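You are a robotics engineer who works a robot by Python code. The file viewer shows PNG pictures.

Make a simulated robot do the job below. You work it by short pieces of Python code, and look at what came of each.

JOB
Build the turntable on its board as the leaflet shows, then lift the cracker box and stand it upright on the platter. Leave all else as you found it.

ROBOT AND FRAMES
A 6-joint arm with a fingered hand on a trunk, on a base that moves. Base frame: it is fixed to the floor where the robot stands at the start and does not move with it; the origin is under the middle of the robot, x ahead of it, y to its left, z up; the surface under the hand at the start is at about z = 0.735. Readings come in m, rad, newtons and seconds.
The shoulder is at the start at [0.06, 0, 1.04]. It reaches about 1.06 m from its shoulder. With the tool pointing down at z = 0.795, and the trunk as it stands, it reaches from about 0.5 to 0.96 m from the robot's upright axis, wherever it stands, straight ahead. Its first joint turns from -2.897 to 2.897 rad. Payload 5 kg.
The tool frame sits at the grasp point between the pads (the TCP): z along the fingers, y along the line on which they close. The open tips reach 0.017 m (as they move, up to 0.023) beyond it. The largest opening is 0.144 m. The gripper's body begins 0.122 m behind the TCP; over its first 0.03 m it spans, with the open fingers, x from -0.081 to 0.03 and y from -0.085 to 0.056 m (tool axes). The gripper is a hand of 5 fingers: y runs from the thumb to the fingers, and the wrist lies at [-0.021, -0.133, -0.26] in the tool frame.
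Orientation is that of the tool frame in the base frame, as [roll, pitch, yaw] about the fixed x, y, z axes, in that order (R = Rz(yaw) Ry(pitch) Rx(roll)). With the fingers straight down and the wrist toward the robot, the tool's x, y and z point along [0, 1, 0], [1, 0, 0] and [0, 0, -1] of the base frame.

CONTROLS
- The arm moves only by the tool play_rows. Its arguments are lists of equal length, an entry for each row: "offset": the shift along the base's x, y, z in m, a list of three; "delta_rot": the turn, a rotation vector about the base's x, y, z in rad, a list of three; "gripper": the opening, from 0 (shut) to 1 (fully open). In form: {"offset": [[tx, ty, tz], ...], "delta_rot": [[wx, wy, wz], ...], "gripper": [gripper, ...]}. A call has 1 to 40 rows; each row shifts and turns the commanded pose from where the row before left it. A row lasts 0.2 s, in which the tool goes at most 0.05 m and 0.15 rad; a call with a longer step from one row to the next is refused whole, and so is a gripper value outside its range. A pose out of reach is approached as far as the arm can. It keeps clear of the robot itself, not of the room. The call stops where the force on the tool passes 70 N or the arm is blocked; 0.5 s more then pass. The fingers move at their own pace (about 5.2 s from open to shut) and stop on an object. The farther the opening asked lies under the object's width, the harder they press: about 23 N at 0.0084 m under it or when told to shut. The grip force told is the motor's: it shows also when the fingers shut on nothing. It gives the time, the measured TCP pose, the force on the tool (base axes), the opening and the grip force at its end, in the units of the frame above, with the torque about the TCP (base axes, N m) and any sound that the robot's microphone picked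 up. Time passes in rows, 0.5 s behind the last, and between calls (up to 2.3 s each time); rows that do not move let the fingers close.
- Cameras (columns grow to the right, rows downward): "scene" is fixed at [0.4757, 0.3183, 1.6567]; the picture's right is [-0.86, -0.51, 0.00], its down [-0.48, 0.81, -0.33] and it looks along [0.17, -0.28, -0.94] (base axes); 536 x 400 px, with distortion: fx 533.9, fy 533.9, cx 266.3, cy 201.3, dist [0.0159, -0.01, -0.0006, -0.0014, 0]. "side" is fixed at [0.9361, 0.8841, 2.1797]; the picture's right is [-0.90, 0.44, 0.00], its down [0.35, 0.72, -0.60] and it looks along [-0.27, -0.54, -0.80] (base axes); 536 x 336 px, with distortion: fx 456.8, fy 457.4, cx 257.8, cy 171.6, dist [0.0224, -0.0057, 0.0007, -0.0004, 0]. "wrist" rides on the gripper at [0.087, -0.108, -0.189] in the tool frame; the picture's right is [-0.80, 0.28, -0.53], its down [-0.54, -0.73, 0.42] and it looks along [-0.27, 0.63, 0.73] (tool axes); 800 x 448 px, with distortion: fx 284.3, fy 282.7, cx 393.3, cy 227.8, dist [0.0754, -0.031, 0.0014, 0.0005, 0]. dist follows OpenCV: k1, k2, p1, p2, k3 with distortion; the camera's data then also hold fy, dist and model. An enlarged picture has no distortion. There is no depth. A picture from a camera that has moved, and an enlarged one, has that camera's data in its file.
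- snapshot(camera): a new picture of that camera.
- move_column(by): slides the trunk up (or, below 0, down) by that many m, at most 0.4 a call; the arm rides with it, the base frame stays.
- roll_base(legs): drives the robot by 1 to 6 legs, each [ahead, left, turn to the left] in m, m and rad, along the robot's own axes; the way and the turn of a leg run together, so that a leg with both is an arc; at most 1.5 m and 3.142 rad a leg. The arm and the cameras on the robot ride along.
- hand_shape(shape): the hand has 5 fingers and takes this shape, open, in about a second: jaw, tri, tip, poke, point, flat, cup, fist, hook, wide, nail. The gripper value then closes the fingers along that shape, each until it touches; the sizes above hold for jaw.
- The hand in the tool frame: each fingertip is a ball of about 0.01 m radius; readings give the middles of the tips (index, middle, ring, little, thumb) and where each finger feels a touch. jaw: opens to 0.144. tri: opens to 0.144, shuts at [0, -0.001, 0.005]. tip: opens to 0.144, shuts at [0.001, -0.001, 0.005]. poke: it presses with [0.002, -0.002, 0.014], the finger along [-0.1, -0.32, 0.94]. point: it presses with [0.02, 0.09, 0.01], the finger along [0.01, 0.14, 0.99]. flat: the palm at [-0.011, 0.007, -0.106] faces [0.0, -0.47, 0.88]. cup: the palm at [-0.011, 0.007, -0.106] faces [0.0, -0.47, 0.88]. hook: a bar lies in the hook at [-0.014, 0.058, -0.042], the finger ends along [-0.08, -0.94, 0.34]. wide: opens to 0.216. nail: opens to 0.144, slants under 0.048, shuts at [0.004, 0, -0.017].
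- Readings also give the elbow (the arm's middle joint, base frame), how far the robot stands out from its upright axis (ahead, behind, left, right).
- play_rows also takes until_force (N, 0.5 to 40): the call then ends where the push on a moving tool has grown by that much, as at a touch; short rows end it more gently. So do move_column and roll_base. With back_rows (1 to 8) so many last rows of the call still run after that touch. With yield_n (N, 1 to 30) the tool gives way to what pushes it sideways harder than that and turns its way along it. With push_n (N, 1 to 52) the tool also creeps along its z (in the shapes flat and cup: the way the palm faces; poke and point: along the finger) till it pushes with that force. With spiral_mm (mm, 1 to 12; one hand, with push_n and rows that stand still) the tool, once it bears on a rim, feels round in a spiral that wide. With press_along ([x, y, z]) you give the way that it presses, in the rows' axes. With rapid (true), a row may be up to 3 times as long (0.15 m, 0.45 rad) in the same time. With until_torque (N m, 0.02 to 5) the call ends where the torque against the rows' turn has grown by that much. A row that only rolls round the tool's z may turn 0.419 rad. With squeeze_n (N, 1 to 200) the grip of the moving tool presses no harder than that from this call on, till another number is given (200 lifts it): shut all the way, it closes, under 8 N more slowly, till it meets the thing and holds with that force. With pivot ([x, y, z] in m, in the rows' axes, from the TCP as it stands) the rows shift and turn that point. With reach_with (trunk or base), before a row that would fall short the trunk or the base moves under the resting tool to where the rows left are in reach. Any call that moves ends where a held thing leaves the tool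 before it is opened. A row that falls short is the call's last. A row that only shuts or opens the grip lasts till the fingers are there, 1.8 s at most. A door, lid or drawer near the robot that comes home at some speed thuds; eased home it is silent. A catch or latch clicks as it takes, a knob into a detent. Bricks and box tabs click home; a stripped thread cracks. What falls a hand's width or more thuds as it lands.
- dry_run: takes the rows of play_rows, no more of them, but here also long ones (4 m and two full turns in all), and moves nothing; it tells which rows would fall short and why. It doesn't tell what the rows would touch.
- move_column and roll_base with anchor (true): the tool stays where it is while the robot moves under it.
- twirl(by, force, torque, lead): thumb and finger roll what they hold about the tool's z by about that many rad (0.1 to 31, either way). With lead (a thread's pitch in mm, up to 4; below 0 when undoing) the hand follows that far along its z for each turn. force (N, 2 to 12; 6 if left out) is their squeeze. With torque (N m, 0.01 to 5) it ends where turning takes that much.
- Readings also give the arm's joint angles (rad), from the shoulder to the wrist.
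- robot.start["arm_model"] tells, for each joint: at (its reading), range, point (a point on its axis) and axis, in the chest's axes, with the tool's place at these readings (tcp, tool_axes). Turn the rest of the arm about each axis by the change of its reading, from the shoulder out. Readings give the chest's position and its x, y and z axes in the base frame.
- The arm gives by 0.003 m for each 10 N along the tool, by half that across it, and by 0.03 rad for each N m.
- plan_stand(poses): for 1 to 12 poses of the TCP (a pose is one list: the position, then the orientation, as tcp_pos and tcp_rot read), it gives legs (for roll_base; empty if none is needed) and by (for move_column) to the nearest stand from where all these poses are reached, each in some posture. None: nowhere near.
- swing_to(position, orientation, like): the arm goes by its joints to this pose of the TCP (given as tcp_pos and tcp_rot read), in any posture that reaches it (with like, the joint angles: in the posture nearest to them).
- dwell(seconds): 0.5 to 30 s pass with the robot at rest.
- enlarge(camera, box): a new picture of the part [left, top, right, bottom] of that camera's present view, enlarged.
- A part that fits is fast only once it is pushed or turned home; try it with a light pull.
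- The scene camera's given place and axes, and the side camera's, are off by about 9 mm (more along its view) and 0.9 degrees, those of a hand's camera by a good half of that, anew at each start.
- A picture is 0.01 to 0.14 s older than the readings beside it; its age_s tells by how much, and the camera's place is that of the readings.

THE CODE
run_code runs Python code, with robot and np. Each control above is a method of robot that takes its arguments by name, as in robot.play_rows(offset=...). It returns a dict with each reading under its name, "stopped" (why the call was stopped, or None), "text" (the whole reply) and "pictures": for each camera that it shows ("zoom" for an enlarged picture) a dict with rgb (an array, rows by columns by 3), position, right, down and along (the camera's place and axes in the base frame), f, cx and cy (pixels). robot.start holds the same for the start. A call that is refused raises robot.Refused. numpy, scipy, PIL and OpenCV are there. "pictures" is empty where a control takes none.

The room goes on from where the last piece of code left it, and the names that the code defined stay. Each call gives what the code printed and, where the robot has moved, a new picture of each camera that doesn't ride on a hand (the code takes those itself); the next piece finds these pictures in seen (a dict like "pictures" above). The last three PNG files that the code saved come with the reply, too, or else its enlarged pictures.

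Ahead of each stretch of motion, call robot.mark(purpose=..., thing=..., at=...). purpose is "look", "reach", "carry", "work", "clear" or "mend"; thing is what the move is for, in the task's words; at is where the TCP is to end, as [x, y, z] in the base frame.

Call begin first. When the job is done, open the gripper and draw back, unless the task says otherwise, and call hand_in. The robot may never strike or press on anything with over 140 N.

Request:
begin()

```text
The code runs in /workdir/runs/start0.
time_s: 0.0
tcp_pos: [0.4774, -0.2075, 0.9526]
tcp_rot: [-3.141, 0.0, 1.57]
ft_force: [-1.0, 0.4, 0.1]
moment: [-0.04, -0.04, 0.04]
grip_width: 0.1436
finger_force: 0.1
shape: jaw
fingertips: [[0.0091, 0.0824, 0.006], [-0.0163, 0.0814, 0.0054], [-0.039, 0.0833, 0.0004], [-0.0607, 0.0801, -0.0265], [0.0003, -0.0828, 0.0022]]
joint angles: [0.679, -0.126, 0.0, 2.248, 0.532, 0.712, -1.375]
elbow: [0.0549, 0.0015, 1.3934]
trunk travel left (down, up): [-0.449, 0.141]
robot x, y, heading: [-0.0014, -0.0026, 0.0]
stands out: [0.585, 0.319, 0.319, 0.319]
chest position: [-0.0005, 0.0009, 1.0399]
chest axes: [[1.0, 0.0, -0.0004], [0.0, 1.0, 0.0001], [0.0004, -0.0001, 1.0]]
at 0 s; pictures: scene, side
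```

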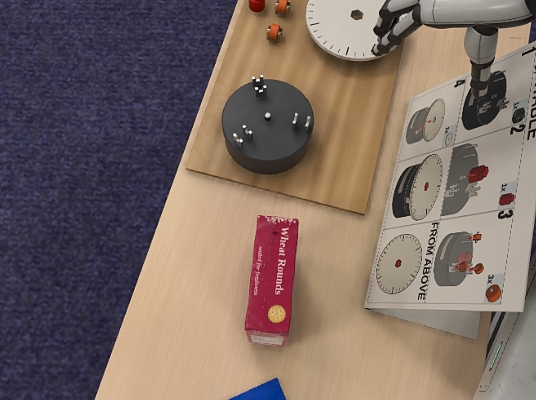

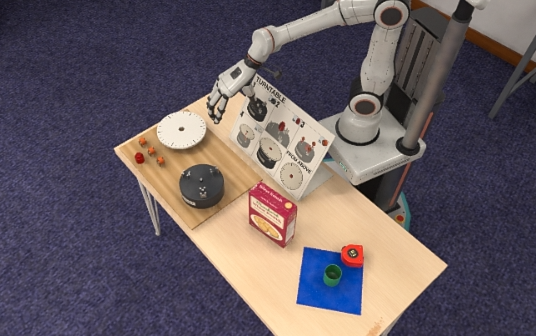

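```python
print(robot.start.keys())
print(robot.start['arm_model'])
from PIL import Image
def save(p,name):
    Image.fromarray(np.asarray(p['rgb']).astype(np.uint8)).save(name)
r=robot.enlarge(camera='side',box=[220,65,345,205]); p=r['pictures']['zoom']; print(r['text']); print({k:v for k,v in p.items() if k!='rgb'},p['rgb'].shape); save(p,'a.png')
r=robot.enlarge(camera='scene',box=[356,40,536,330]); p=r['pictures']['zoom'];
Image.fromarray(np.rot90(np.asarray(p['rgb']).astype(np.uint8))).save('b.png')
r=robot.enlarge(camera='side',box=[110,95,260,230]); p=r['pictures']['zoom']; save(p,'c.png')
```

```text
dict_keys(['stopped', 'text', 'time_s', 'tcp_pos', 'tcp_rot', 'ft_force', 'moment', 'grip_width', 'finger_force', 'shape', 'fingertips', 'joint angles', 'elbow', 'trunk travel left (down, up)', 'robot x, y, heading', 'stands out', 'chest position', 'chest axes', 'pictures', 'arm_model'])
{'at': [0.67911, -0.12497, 0.0, 2.24868, 0.53302, 0.71157, -1.37549], 'range': [[-2.86234, 2.86234], [-1.46608, 2.05949], [0.0, 0.0], [0.03491, 2.56563], [-2.86234, 2.86234], [-2.86234, 2.86234], [-3.00197, 3.00197]], 'point': [[0.0597, 0.0001, -0.1714], [0.0596, 0.0001, 0.0003], [0.0493, 0.0084, 0.1056], [0.0554, 0.0034, 0.3561], [0.1583, -0.0797, 0.3205], [0.3431, -0.2288, 0.1741], [0.3853, -0.2288, 0.1182]], 'axis': [[0.0004, -0.0001, -1.0], [0.628, 0.7782, 0.0002], [0.0, 0.0, 0.0], [0.628, 0.7782, 0.0002], [0.6624, -0.5345, -0.5249], [0.9794, 0.1679, 0.1121], [0.6021, -0.0002, -0.7984]], 'slides': [False, False, False, False, False, False, False], 'tcp': [0.4766, -0.2075, -0.0861], 'tool_axes': [[0.0001, 1.0, -0.0002], [1.0, -0.0001, 0.0004], [0.0004, -0.0002, -1.0]]}
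2.37 times; it has an f, cx and cy of its own
{'position': array([0.9361, 0.8841, 2.1797]), 'right': array([-0.8981,  0.4397,  0.    ]), 'down': array([ 0.3509,  0.7166, -0.6027]), 'along': array([-0.2651, -0.5413, -0.7979]), 'f': 1084.6, 'cx': 209.4, 'cy': 252.6, 'age_s': 0.114} (332, 536, 3)
at 0 s; pictures: a.png, b.png, c.png
```

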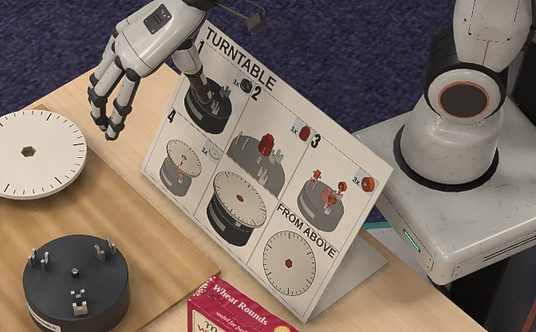

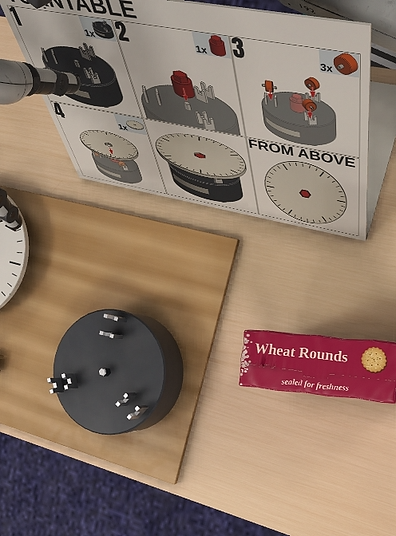

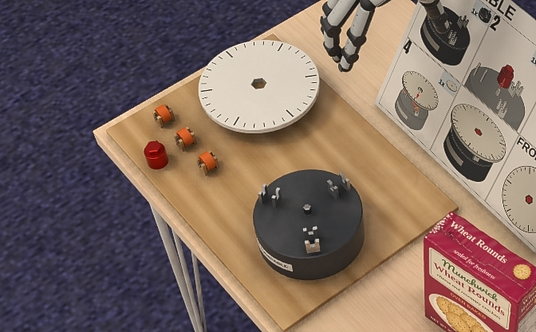

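```python
def Z(cam,box,name=None,rot=0,scale=2):
    p=robot.enlarge(camera=cam,box=box)['pictures']['zoom']
    if name:
        im=Image.fromarray(np.rot90(np.asarray(p['rgb']).astype(np.uint8),rot))
        im=im.resize((im.width*scale,im.height*scale),Image.LANCZOS); im.save(name)
    return p
Z('scene',[436,136,526,226],'a.png',1)
Z('scene',[425,215,520,310],'b.png',1)
Z('scene',[390,80,480,160],'c.png',1)
```

```text
at 0 s; pictures: a.png, b.png, c.png
```

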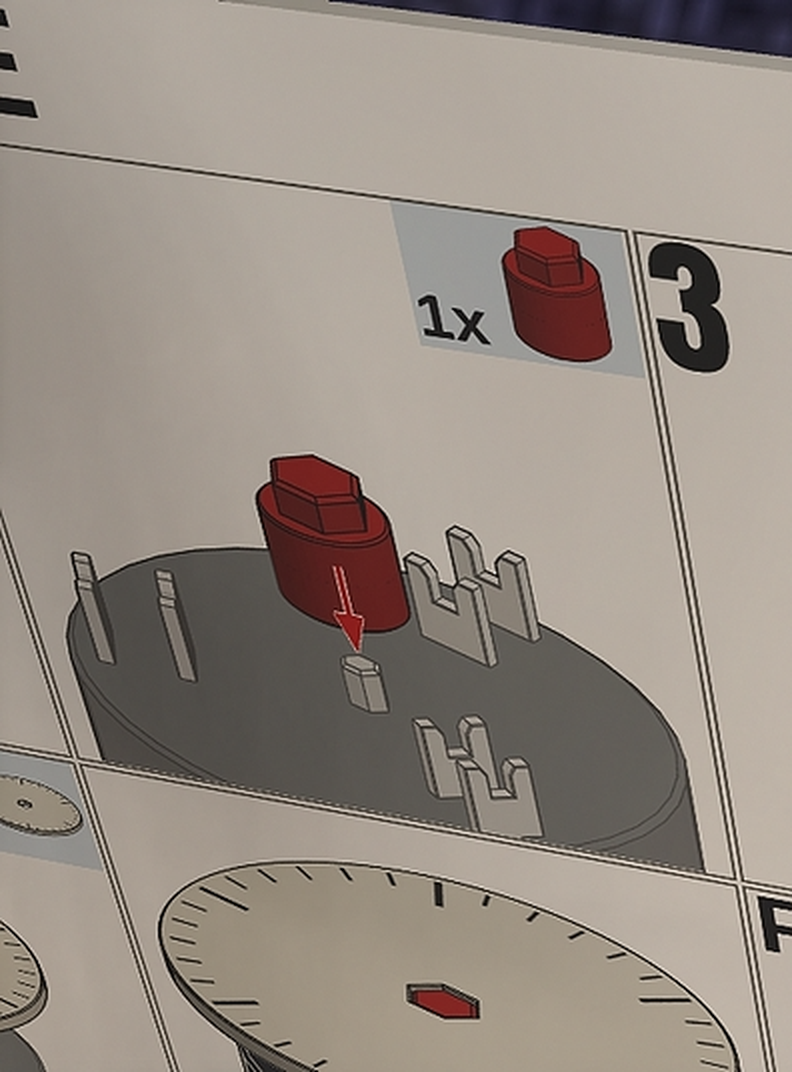

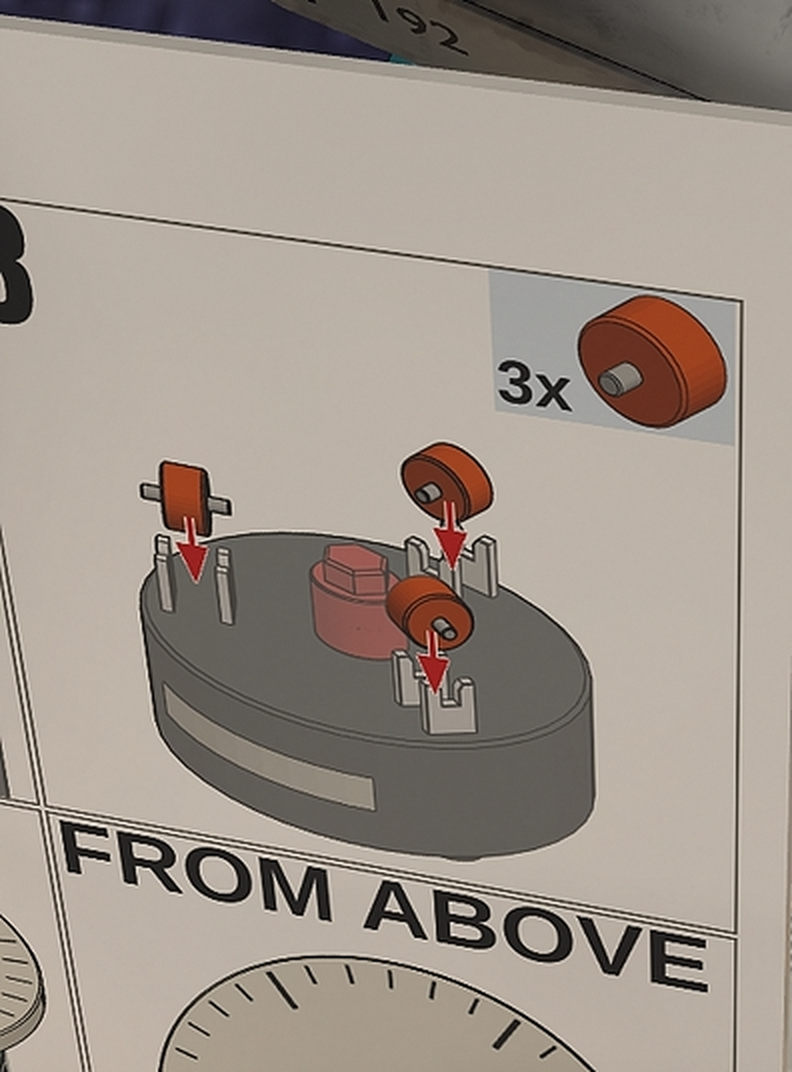

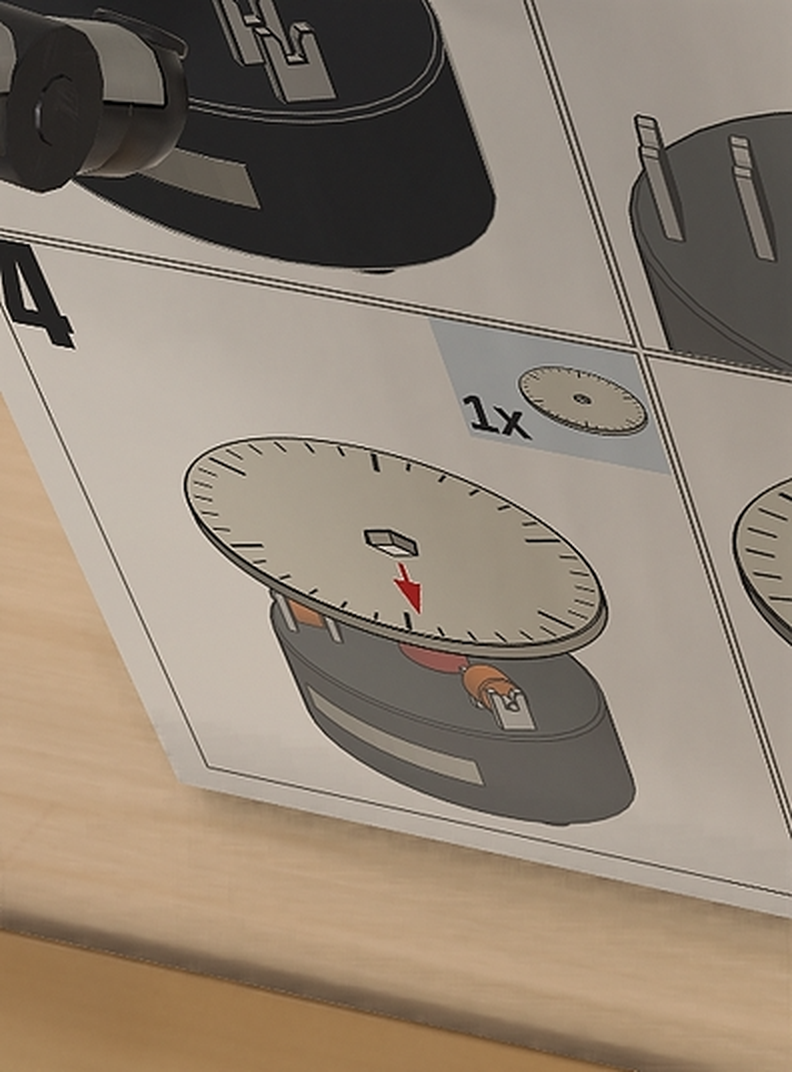

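```python
Z('side',[255,105,335,165],'a.png')
Z('side',[225,115,315,195],'b.png')
Z('side',[225,75,295,135],'c.png')
```

```text
at 0 s; pictures: a.png, b.png, c.png
```

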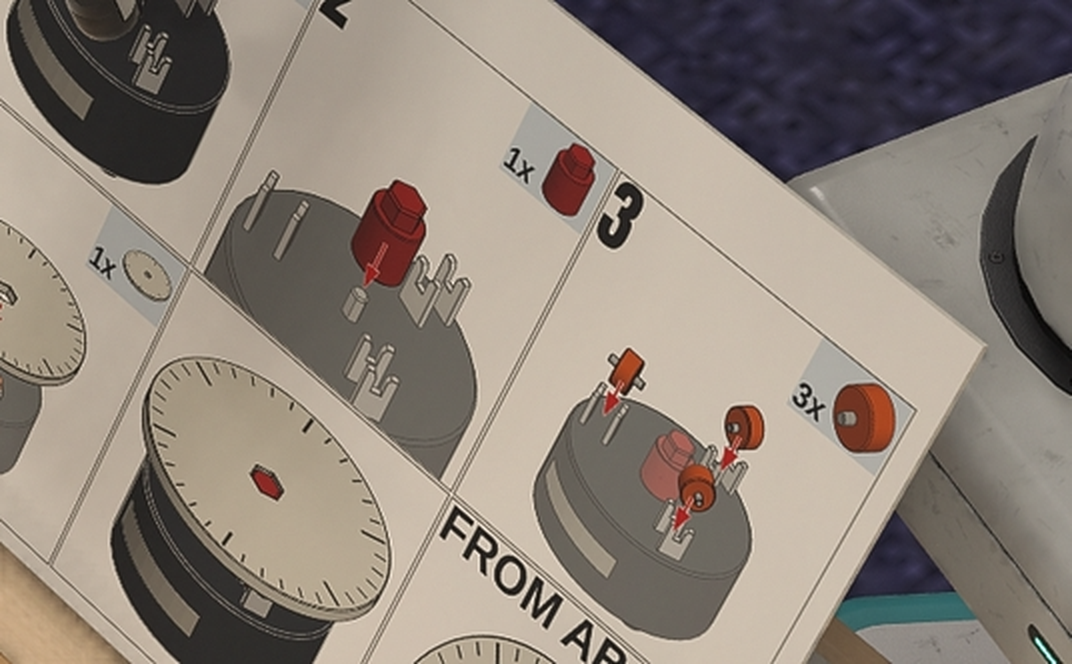

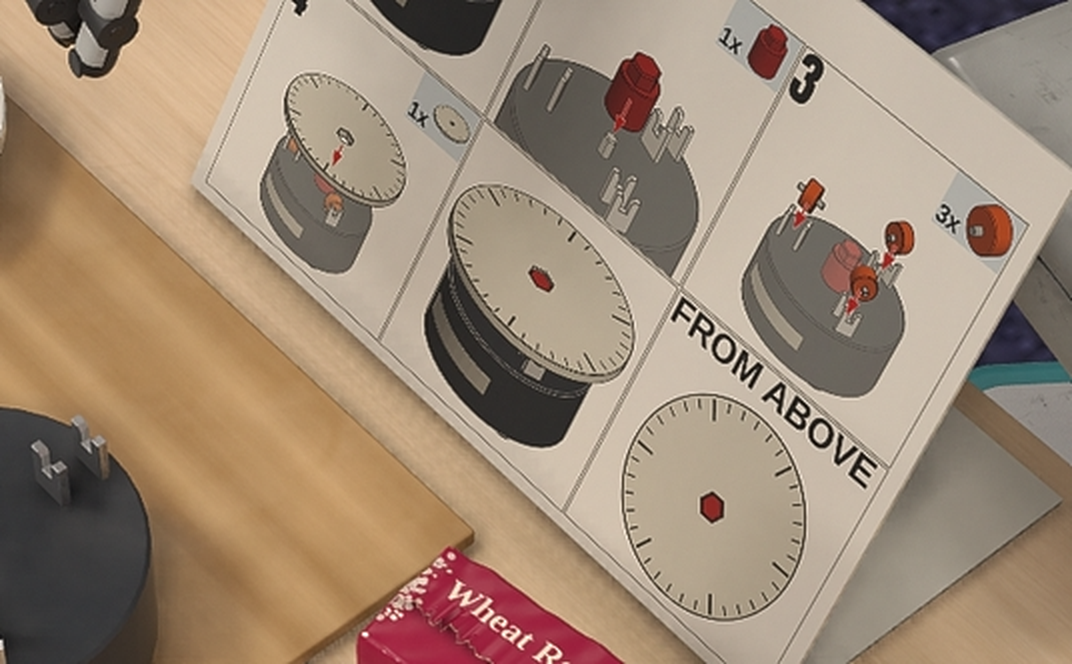

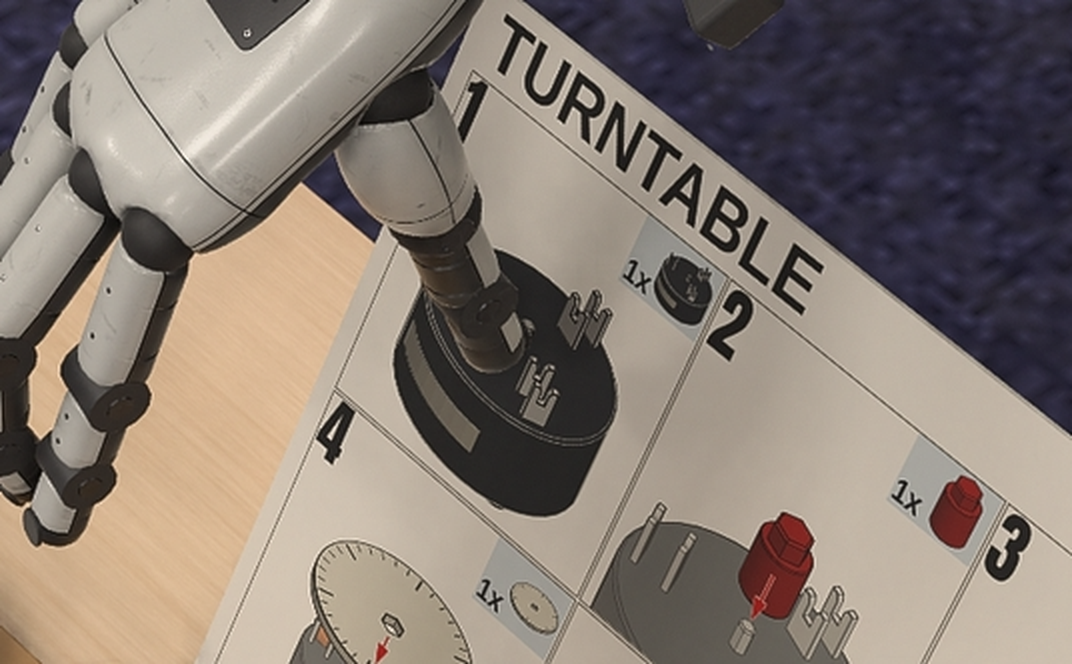

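```python
zs1=Z('scene',[215,70,325,180],'a.png')
zs2=Z('scene',[230,0,320,67],'b.png')
zs3=Z('scene',[295,0,415,90],'c.png')
```

```text
at 0 s; pictures: a.png, b.png, c.png
```

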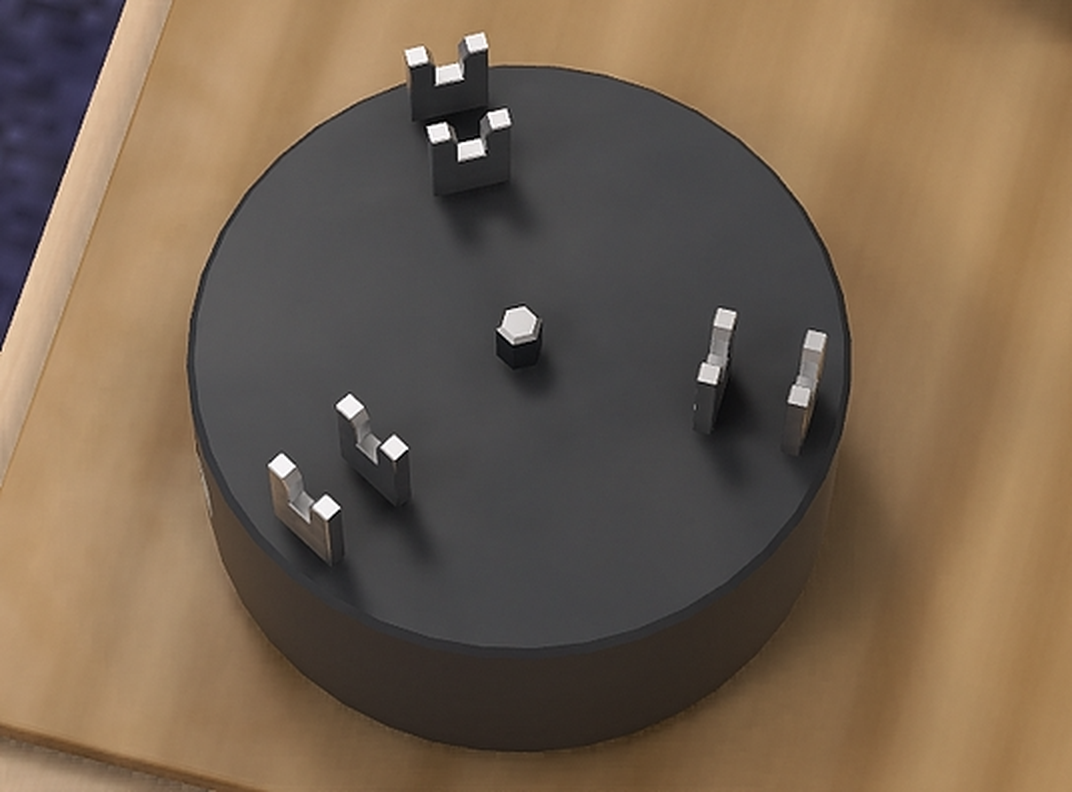

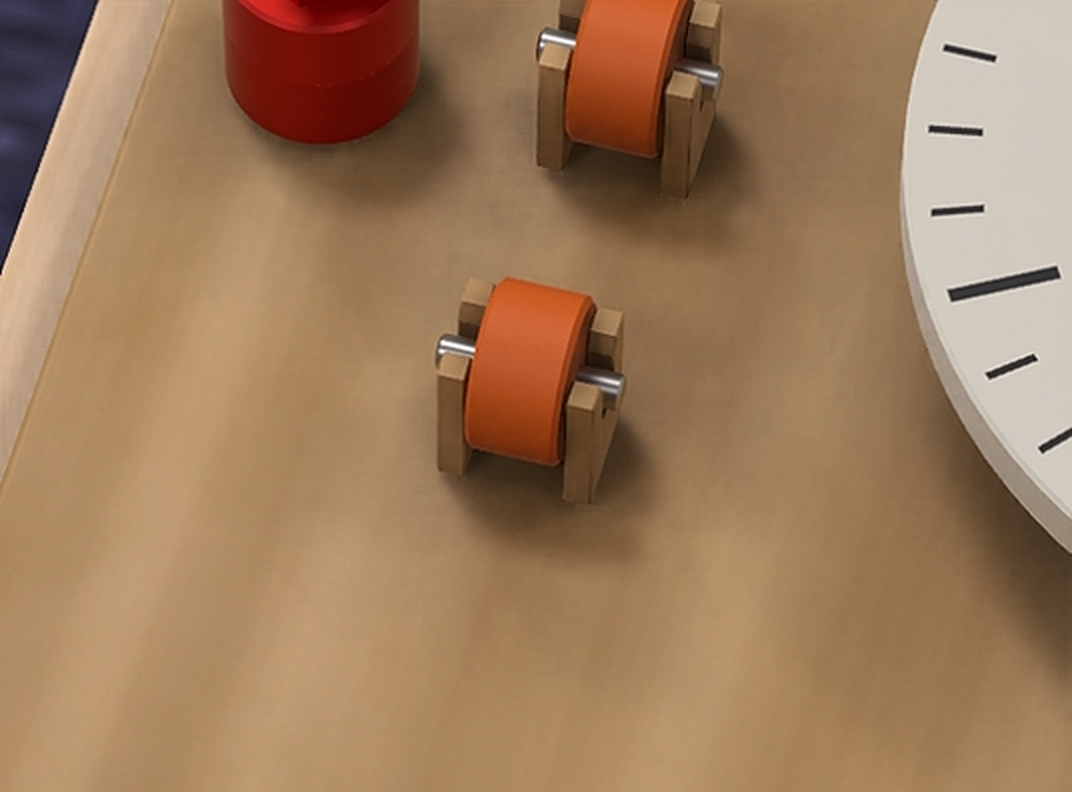

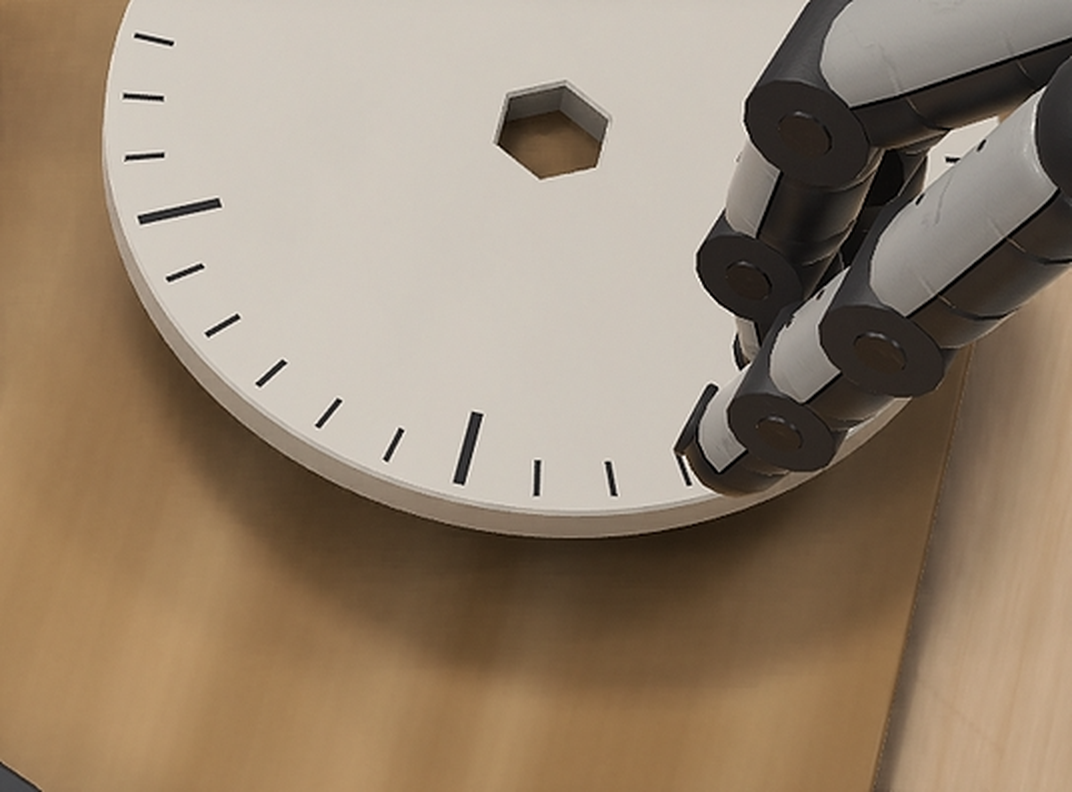

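```python
zd1=Z('side',[160,158,248,213],'a.png')
zd2=Z('side',[108,125,196,180],'b.png')
zd3=Z('side',[138,103,226,158],'c.png')
```

```text
at 0 s; pictures: a.png, b.png, c.png
```

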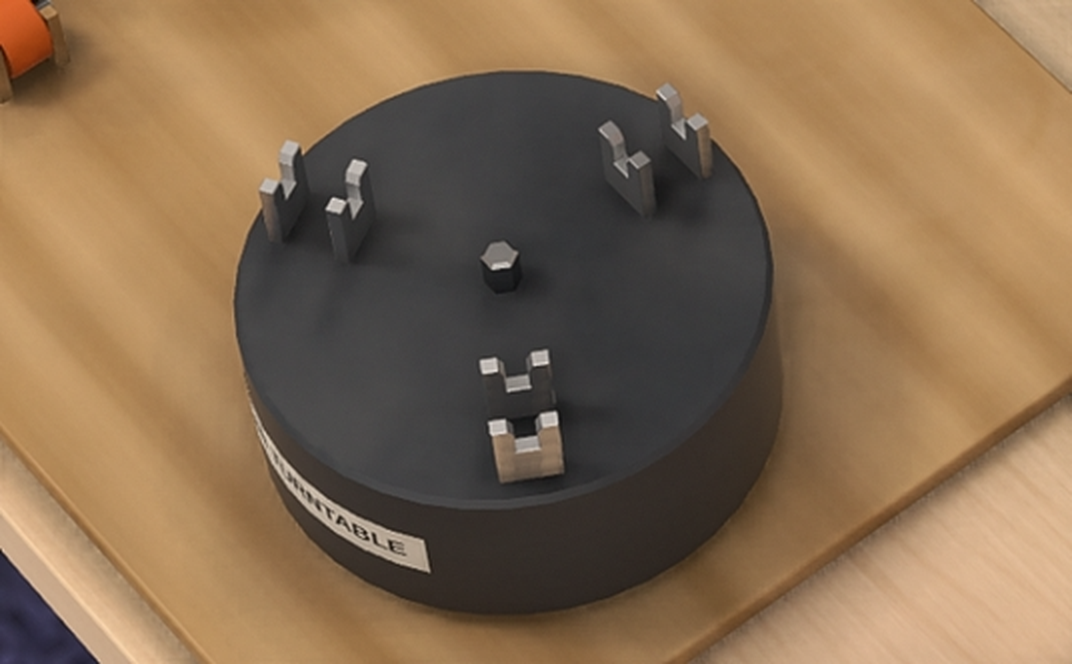

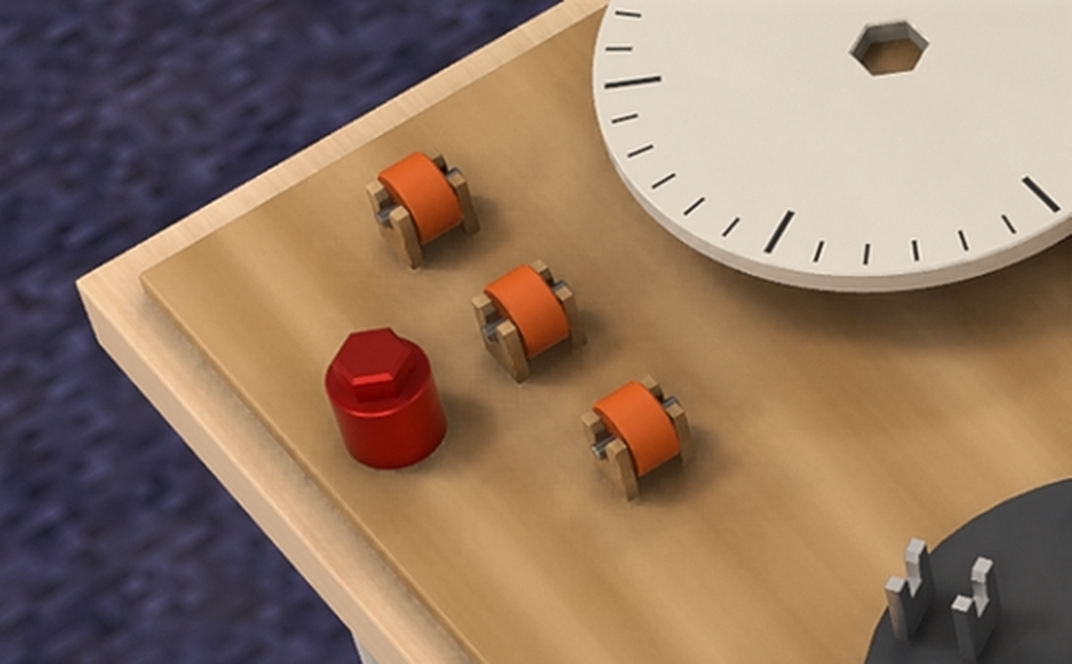

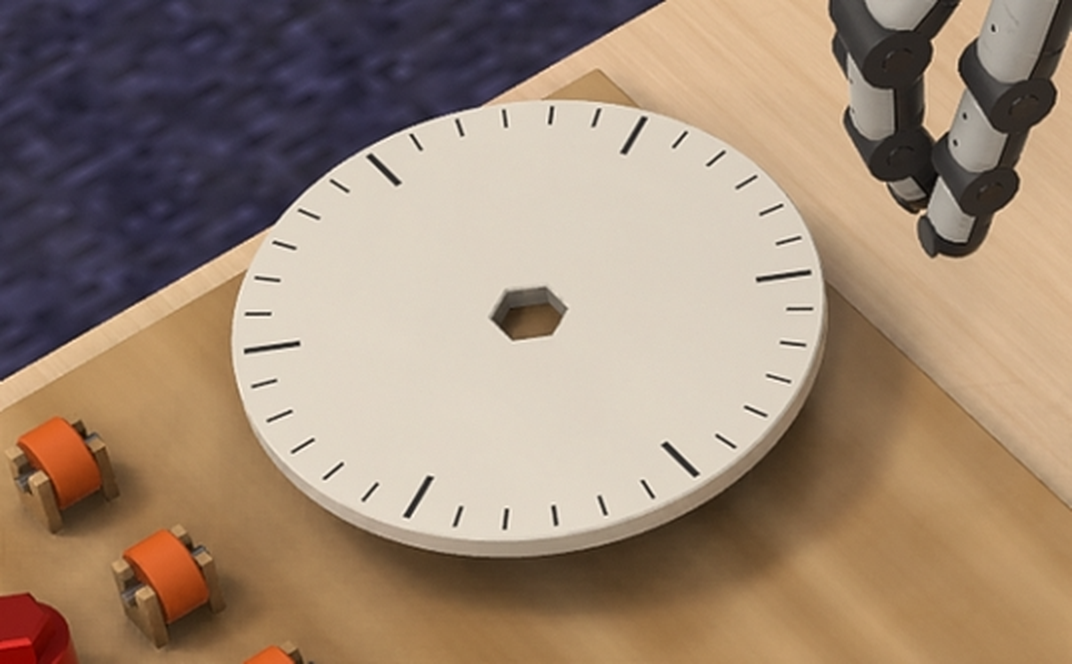

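```python
r=robot.snapshot(camera='wrist'); w0=r['pictures']['wrist']; print({k:v for k,v in w0.items() if k!='rgb'}); print(r['text'])
Image.fromarray(w0['rgb']).resize((1600,896),Image.LANCZOS).save('a.png')
zd4=Z('side',[215,175,335,250],'b.png')
zs4=Z('scene',[175,205,365,355],'c.png')
for k,v in robot.start['pictures'].items(): print(k,{a:b for a,b in v.items() if a!='rgb'})
```

```text
{'position': array([ 0.3687, -0.1197,  1.1422]), 'right': array([ 0.2827, -0.7973,  0.5332]), 'down': array([-0.7251, -0.5416, -0.4254]), 'along': array([ 0.628 , -0.2663, -0.7313]), 'f': 284.3, 'cx': 393.3, 'cy': 227.8, 'fy': 282.7, 'dist': array([ 0.0754, -0.031 ,  0.0014,  0.0005,  0.    ]), 'model': 'radial', 'age_s': 0.05}
taken
scene {'position': array([0.4757, 0.3183, 1.6567]), 'right': array([-0.8623, -0.5063,  0.    ]), 'down': array([-0.4783,  0.8147, -0.3278]), 'along': array([ 0.166 , -0.2827, -0.9447]), 'f': 533.9, 'cx': 266.3, 'cy': 201.3, 'fy': 533.9, 'dist': array([ 0.0159, -0.01  , -0.0006, -0.0014,  0.    ]), 'model': 'radial', 'age_s': 0.103}
wrist {'position': array([ 0.3687, -0.1197,  1.1422]), 'right': array([ 0.2827, -0.7973,  0.5332]), 'down': array([-0.7251, -0.5416, -0.4254]), 'along': array([ 0.628 , -0.2663, -0.7313]), 'f': 284.3, 'cx': 393.3, 'cy': 227.8, 'fy': 282.7, 'dist': array([ 0.0754, -0.031 ,  0.0014,  0.0005,  0.    ]), 'model': 'radial', 'age_s': 0.05}
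side {'position': array([0.9361, 0.8841, 2.1797]), 'right': array([-0.8981,  0.4397,  0.    ]), 'down': array([ 0.3509,  0.7166, -0.6027]), 'along': array([-0.2651, -0.5413, -0.7979]), 'f': 456.8, 'cx': 257.8, 'cy': 171.6, 'fy': 457.4, 'dist': array([ 0.0224, -0.0057,  0.0007, -0.0004,  0.    ]), 'model': 'radial', 'age_s': 0.114}
at 0 s; pictures: a.png, b.png, c.png
```

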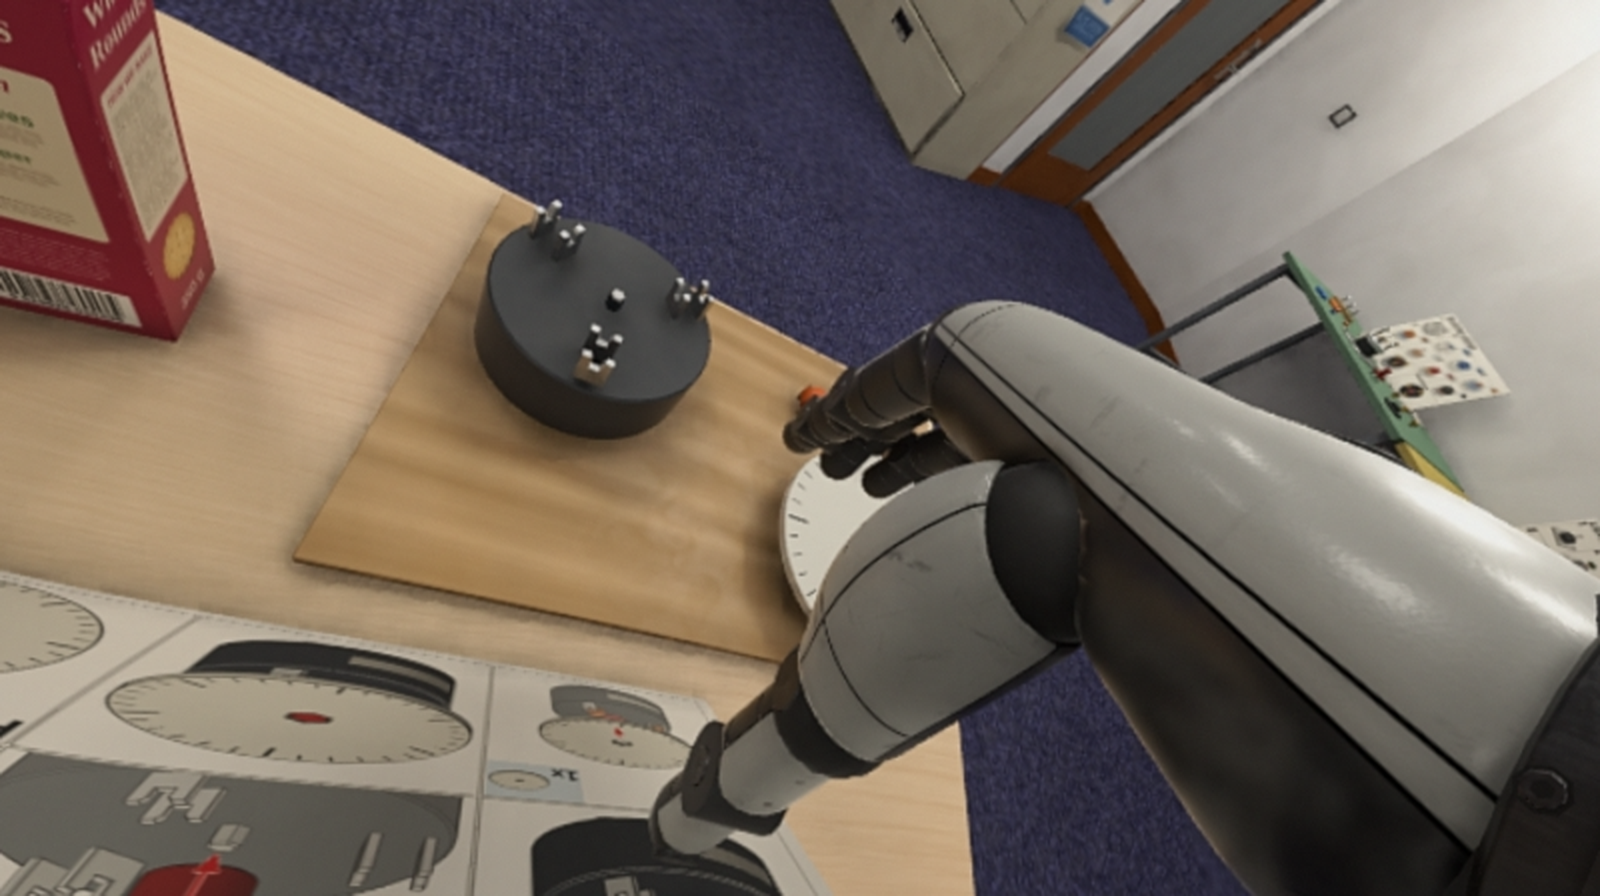

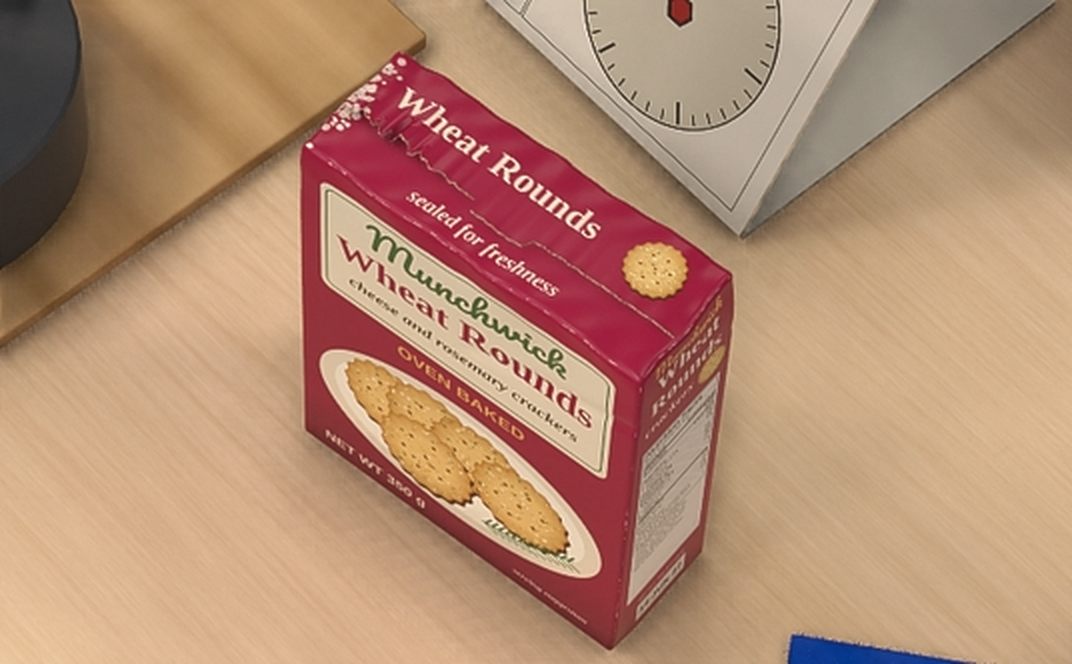

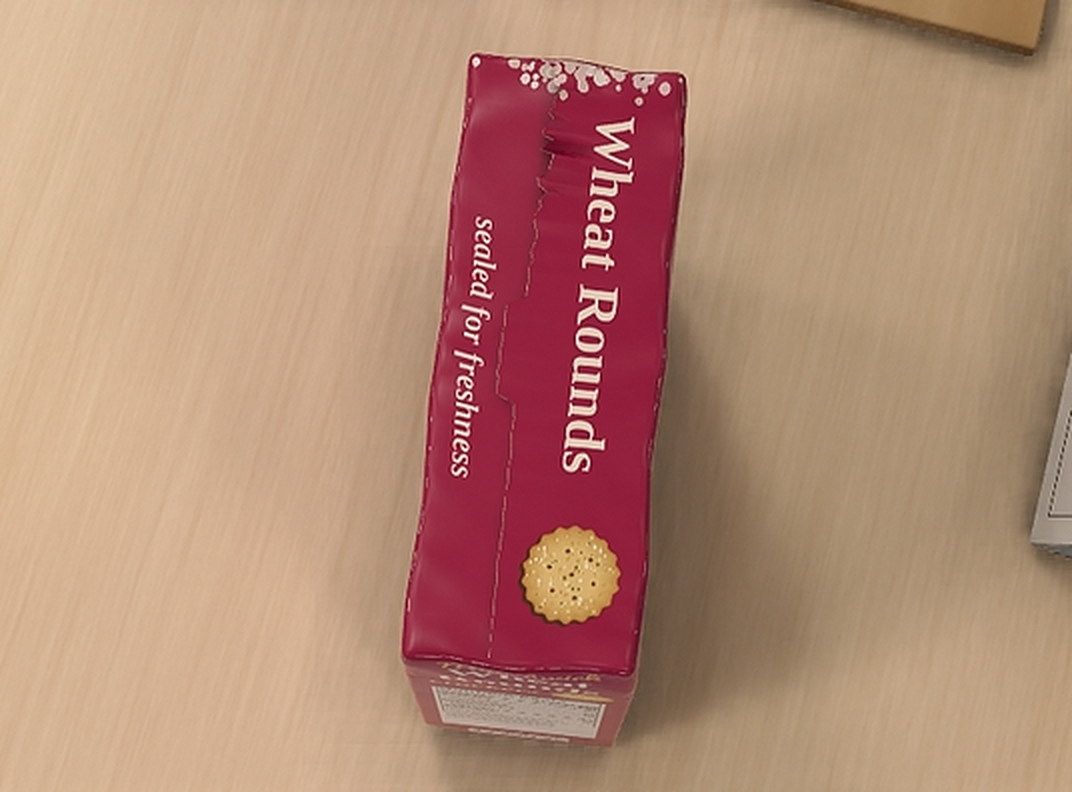

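```python
zw1=Z('wrist',[190,92,410,222],'a.png')
zw2=Z('wrist',[330,180,550,310],'b.png')
zw3=Z('wrist',[0,130,300,300],'c.png')
for z in (zw1,zw2,zw3,zs1,zd1): print({k:v for k,v in z.items() if k!='rgb'},z['rgb'].shape)
```

```text
{'position': array([ 0.3687, -0.1197,  1.1422]), 'right': array([ 0.2827, -0.7973,  0.5332]), 'down': array([-0.7251, -0.5416, -0.4254]), 'along': array([ 0.628 , -0.2663, -0.7313]), 'f': 988.0, 'cx': 714.4, 'cy': 468.0, 'age_s': 0.05} (448, 800, 3)
{'position': array([ 0.3687, -0.1197,  1.1422]), 'right': array([ 0.2827, -0.7973,  0.5332]), 'down': array([-0.7251, -0.5416, -0.4254]), 'along': array([ 0.628 , -0.2663, -0.7313]), 'f': 981.1, 'cx': 243.8, 'cy': 165.2, 'age_s': 0.05} (448, 800, 3)
{'position': array([ 0.3687, -0.1197,  1.1422]), 'right': array([ 0.2827, -0.7973,  0.5332]), 'down': array([-0.7251, -0.5416, -0.4254]), 'along': array([ 0.628 , -0.2663, -0.7313]), 'f': 755.3, 'cx': 1030.8, 'cy': 257.7, 'age_s': 0.05} (448, 800, 3)
{'position': array([0.4757, 0.3183, 1.6567]), 'right': array([-0.8623, -0.5063,  0.    ]), 'down': array([-0.4783,  0.8147, -0.3278]), 'along': array([ 0.166 , -0.2827, -0.9447]), 'f': 1922.8, 'cx': 254.4, 'cy': 472.1, 'age_s': 0.103} (396, 536, 3)
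{'position': array([0.9361, 0.8841, 2.1797]), 'right': array([-0.8981,  0.4397,  0.    ]), 'down': array([ 0.3509,  0.7166, -0.6027]), 'along': array([-0.2651, -0.5413, -0.7979]), 'f': 2762.6, 'cx': 592.9, 'cy': 81.8, 'age_s': 0.114} (332, 536, 3)
at 0 s; pictures: a.png, b.png, c.png
```

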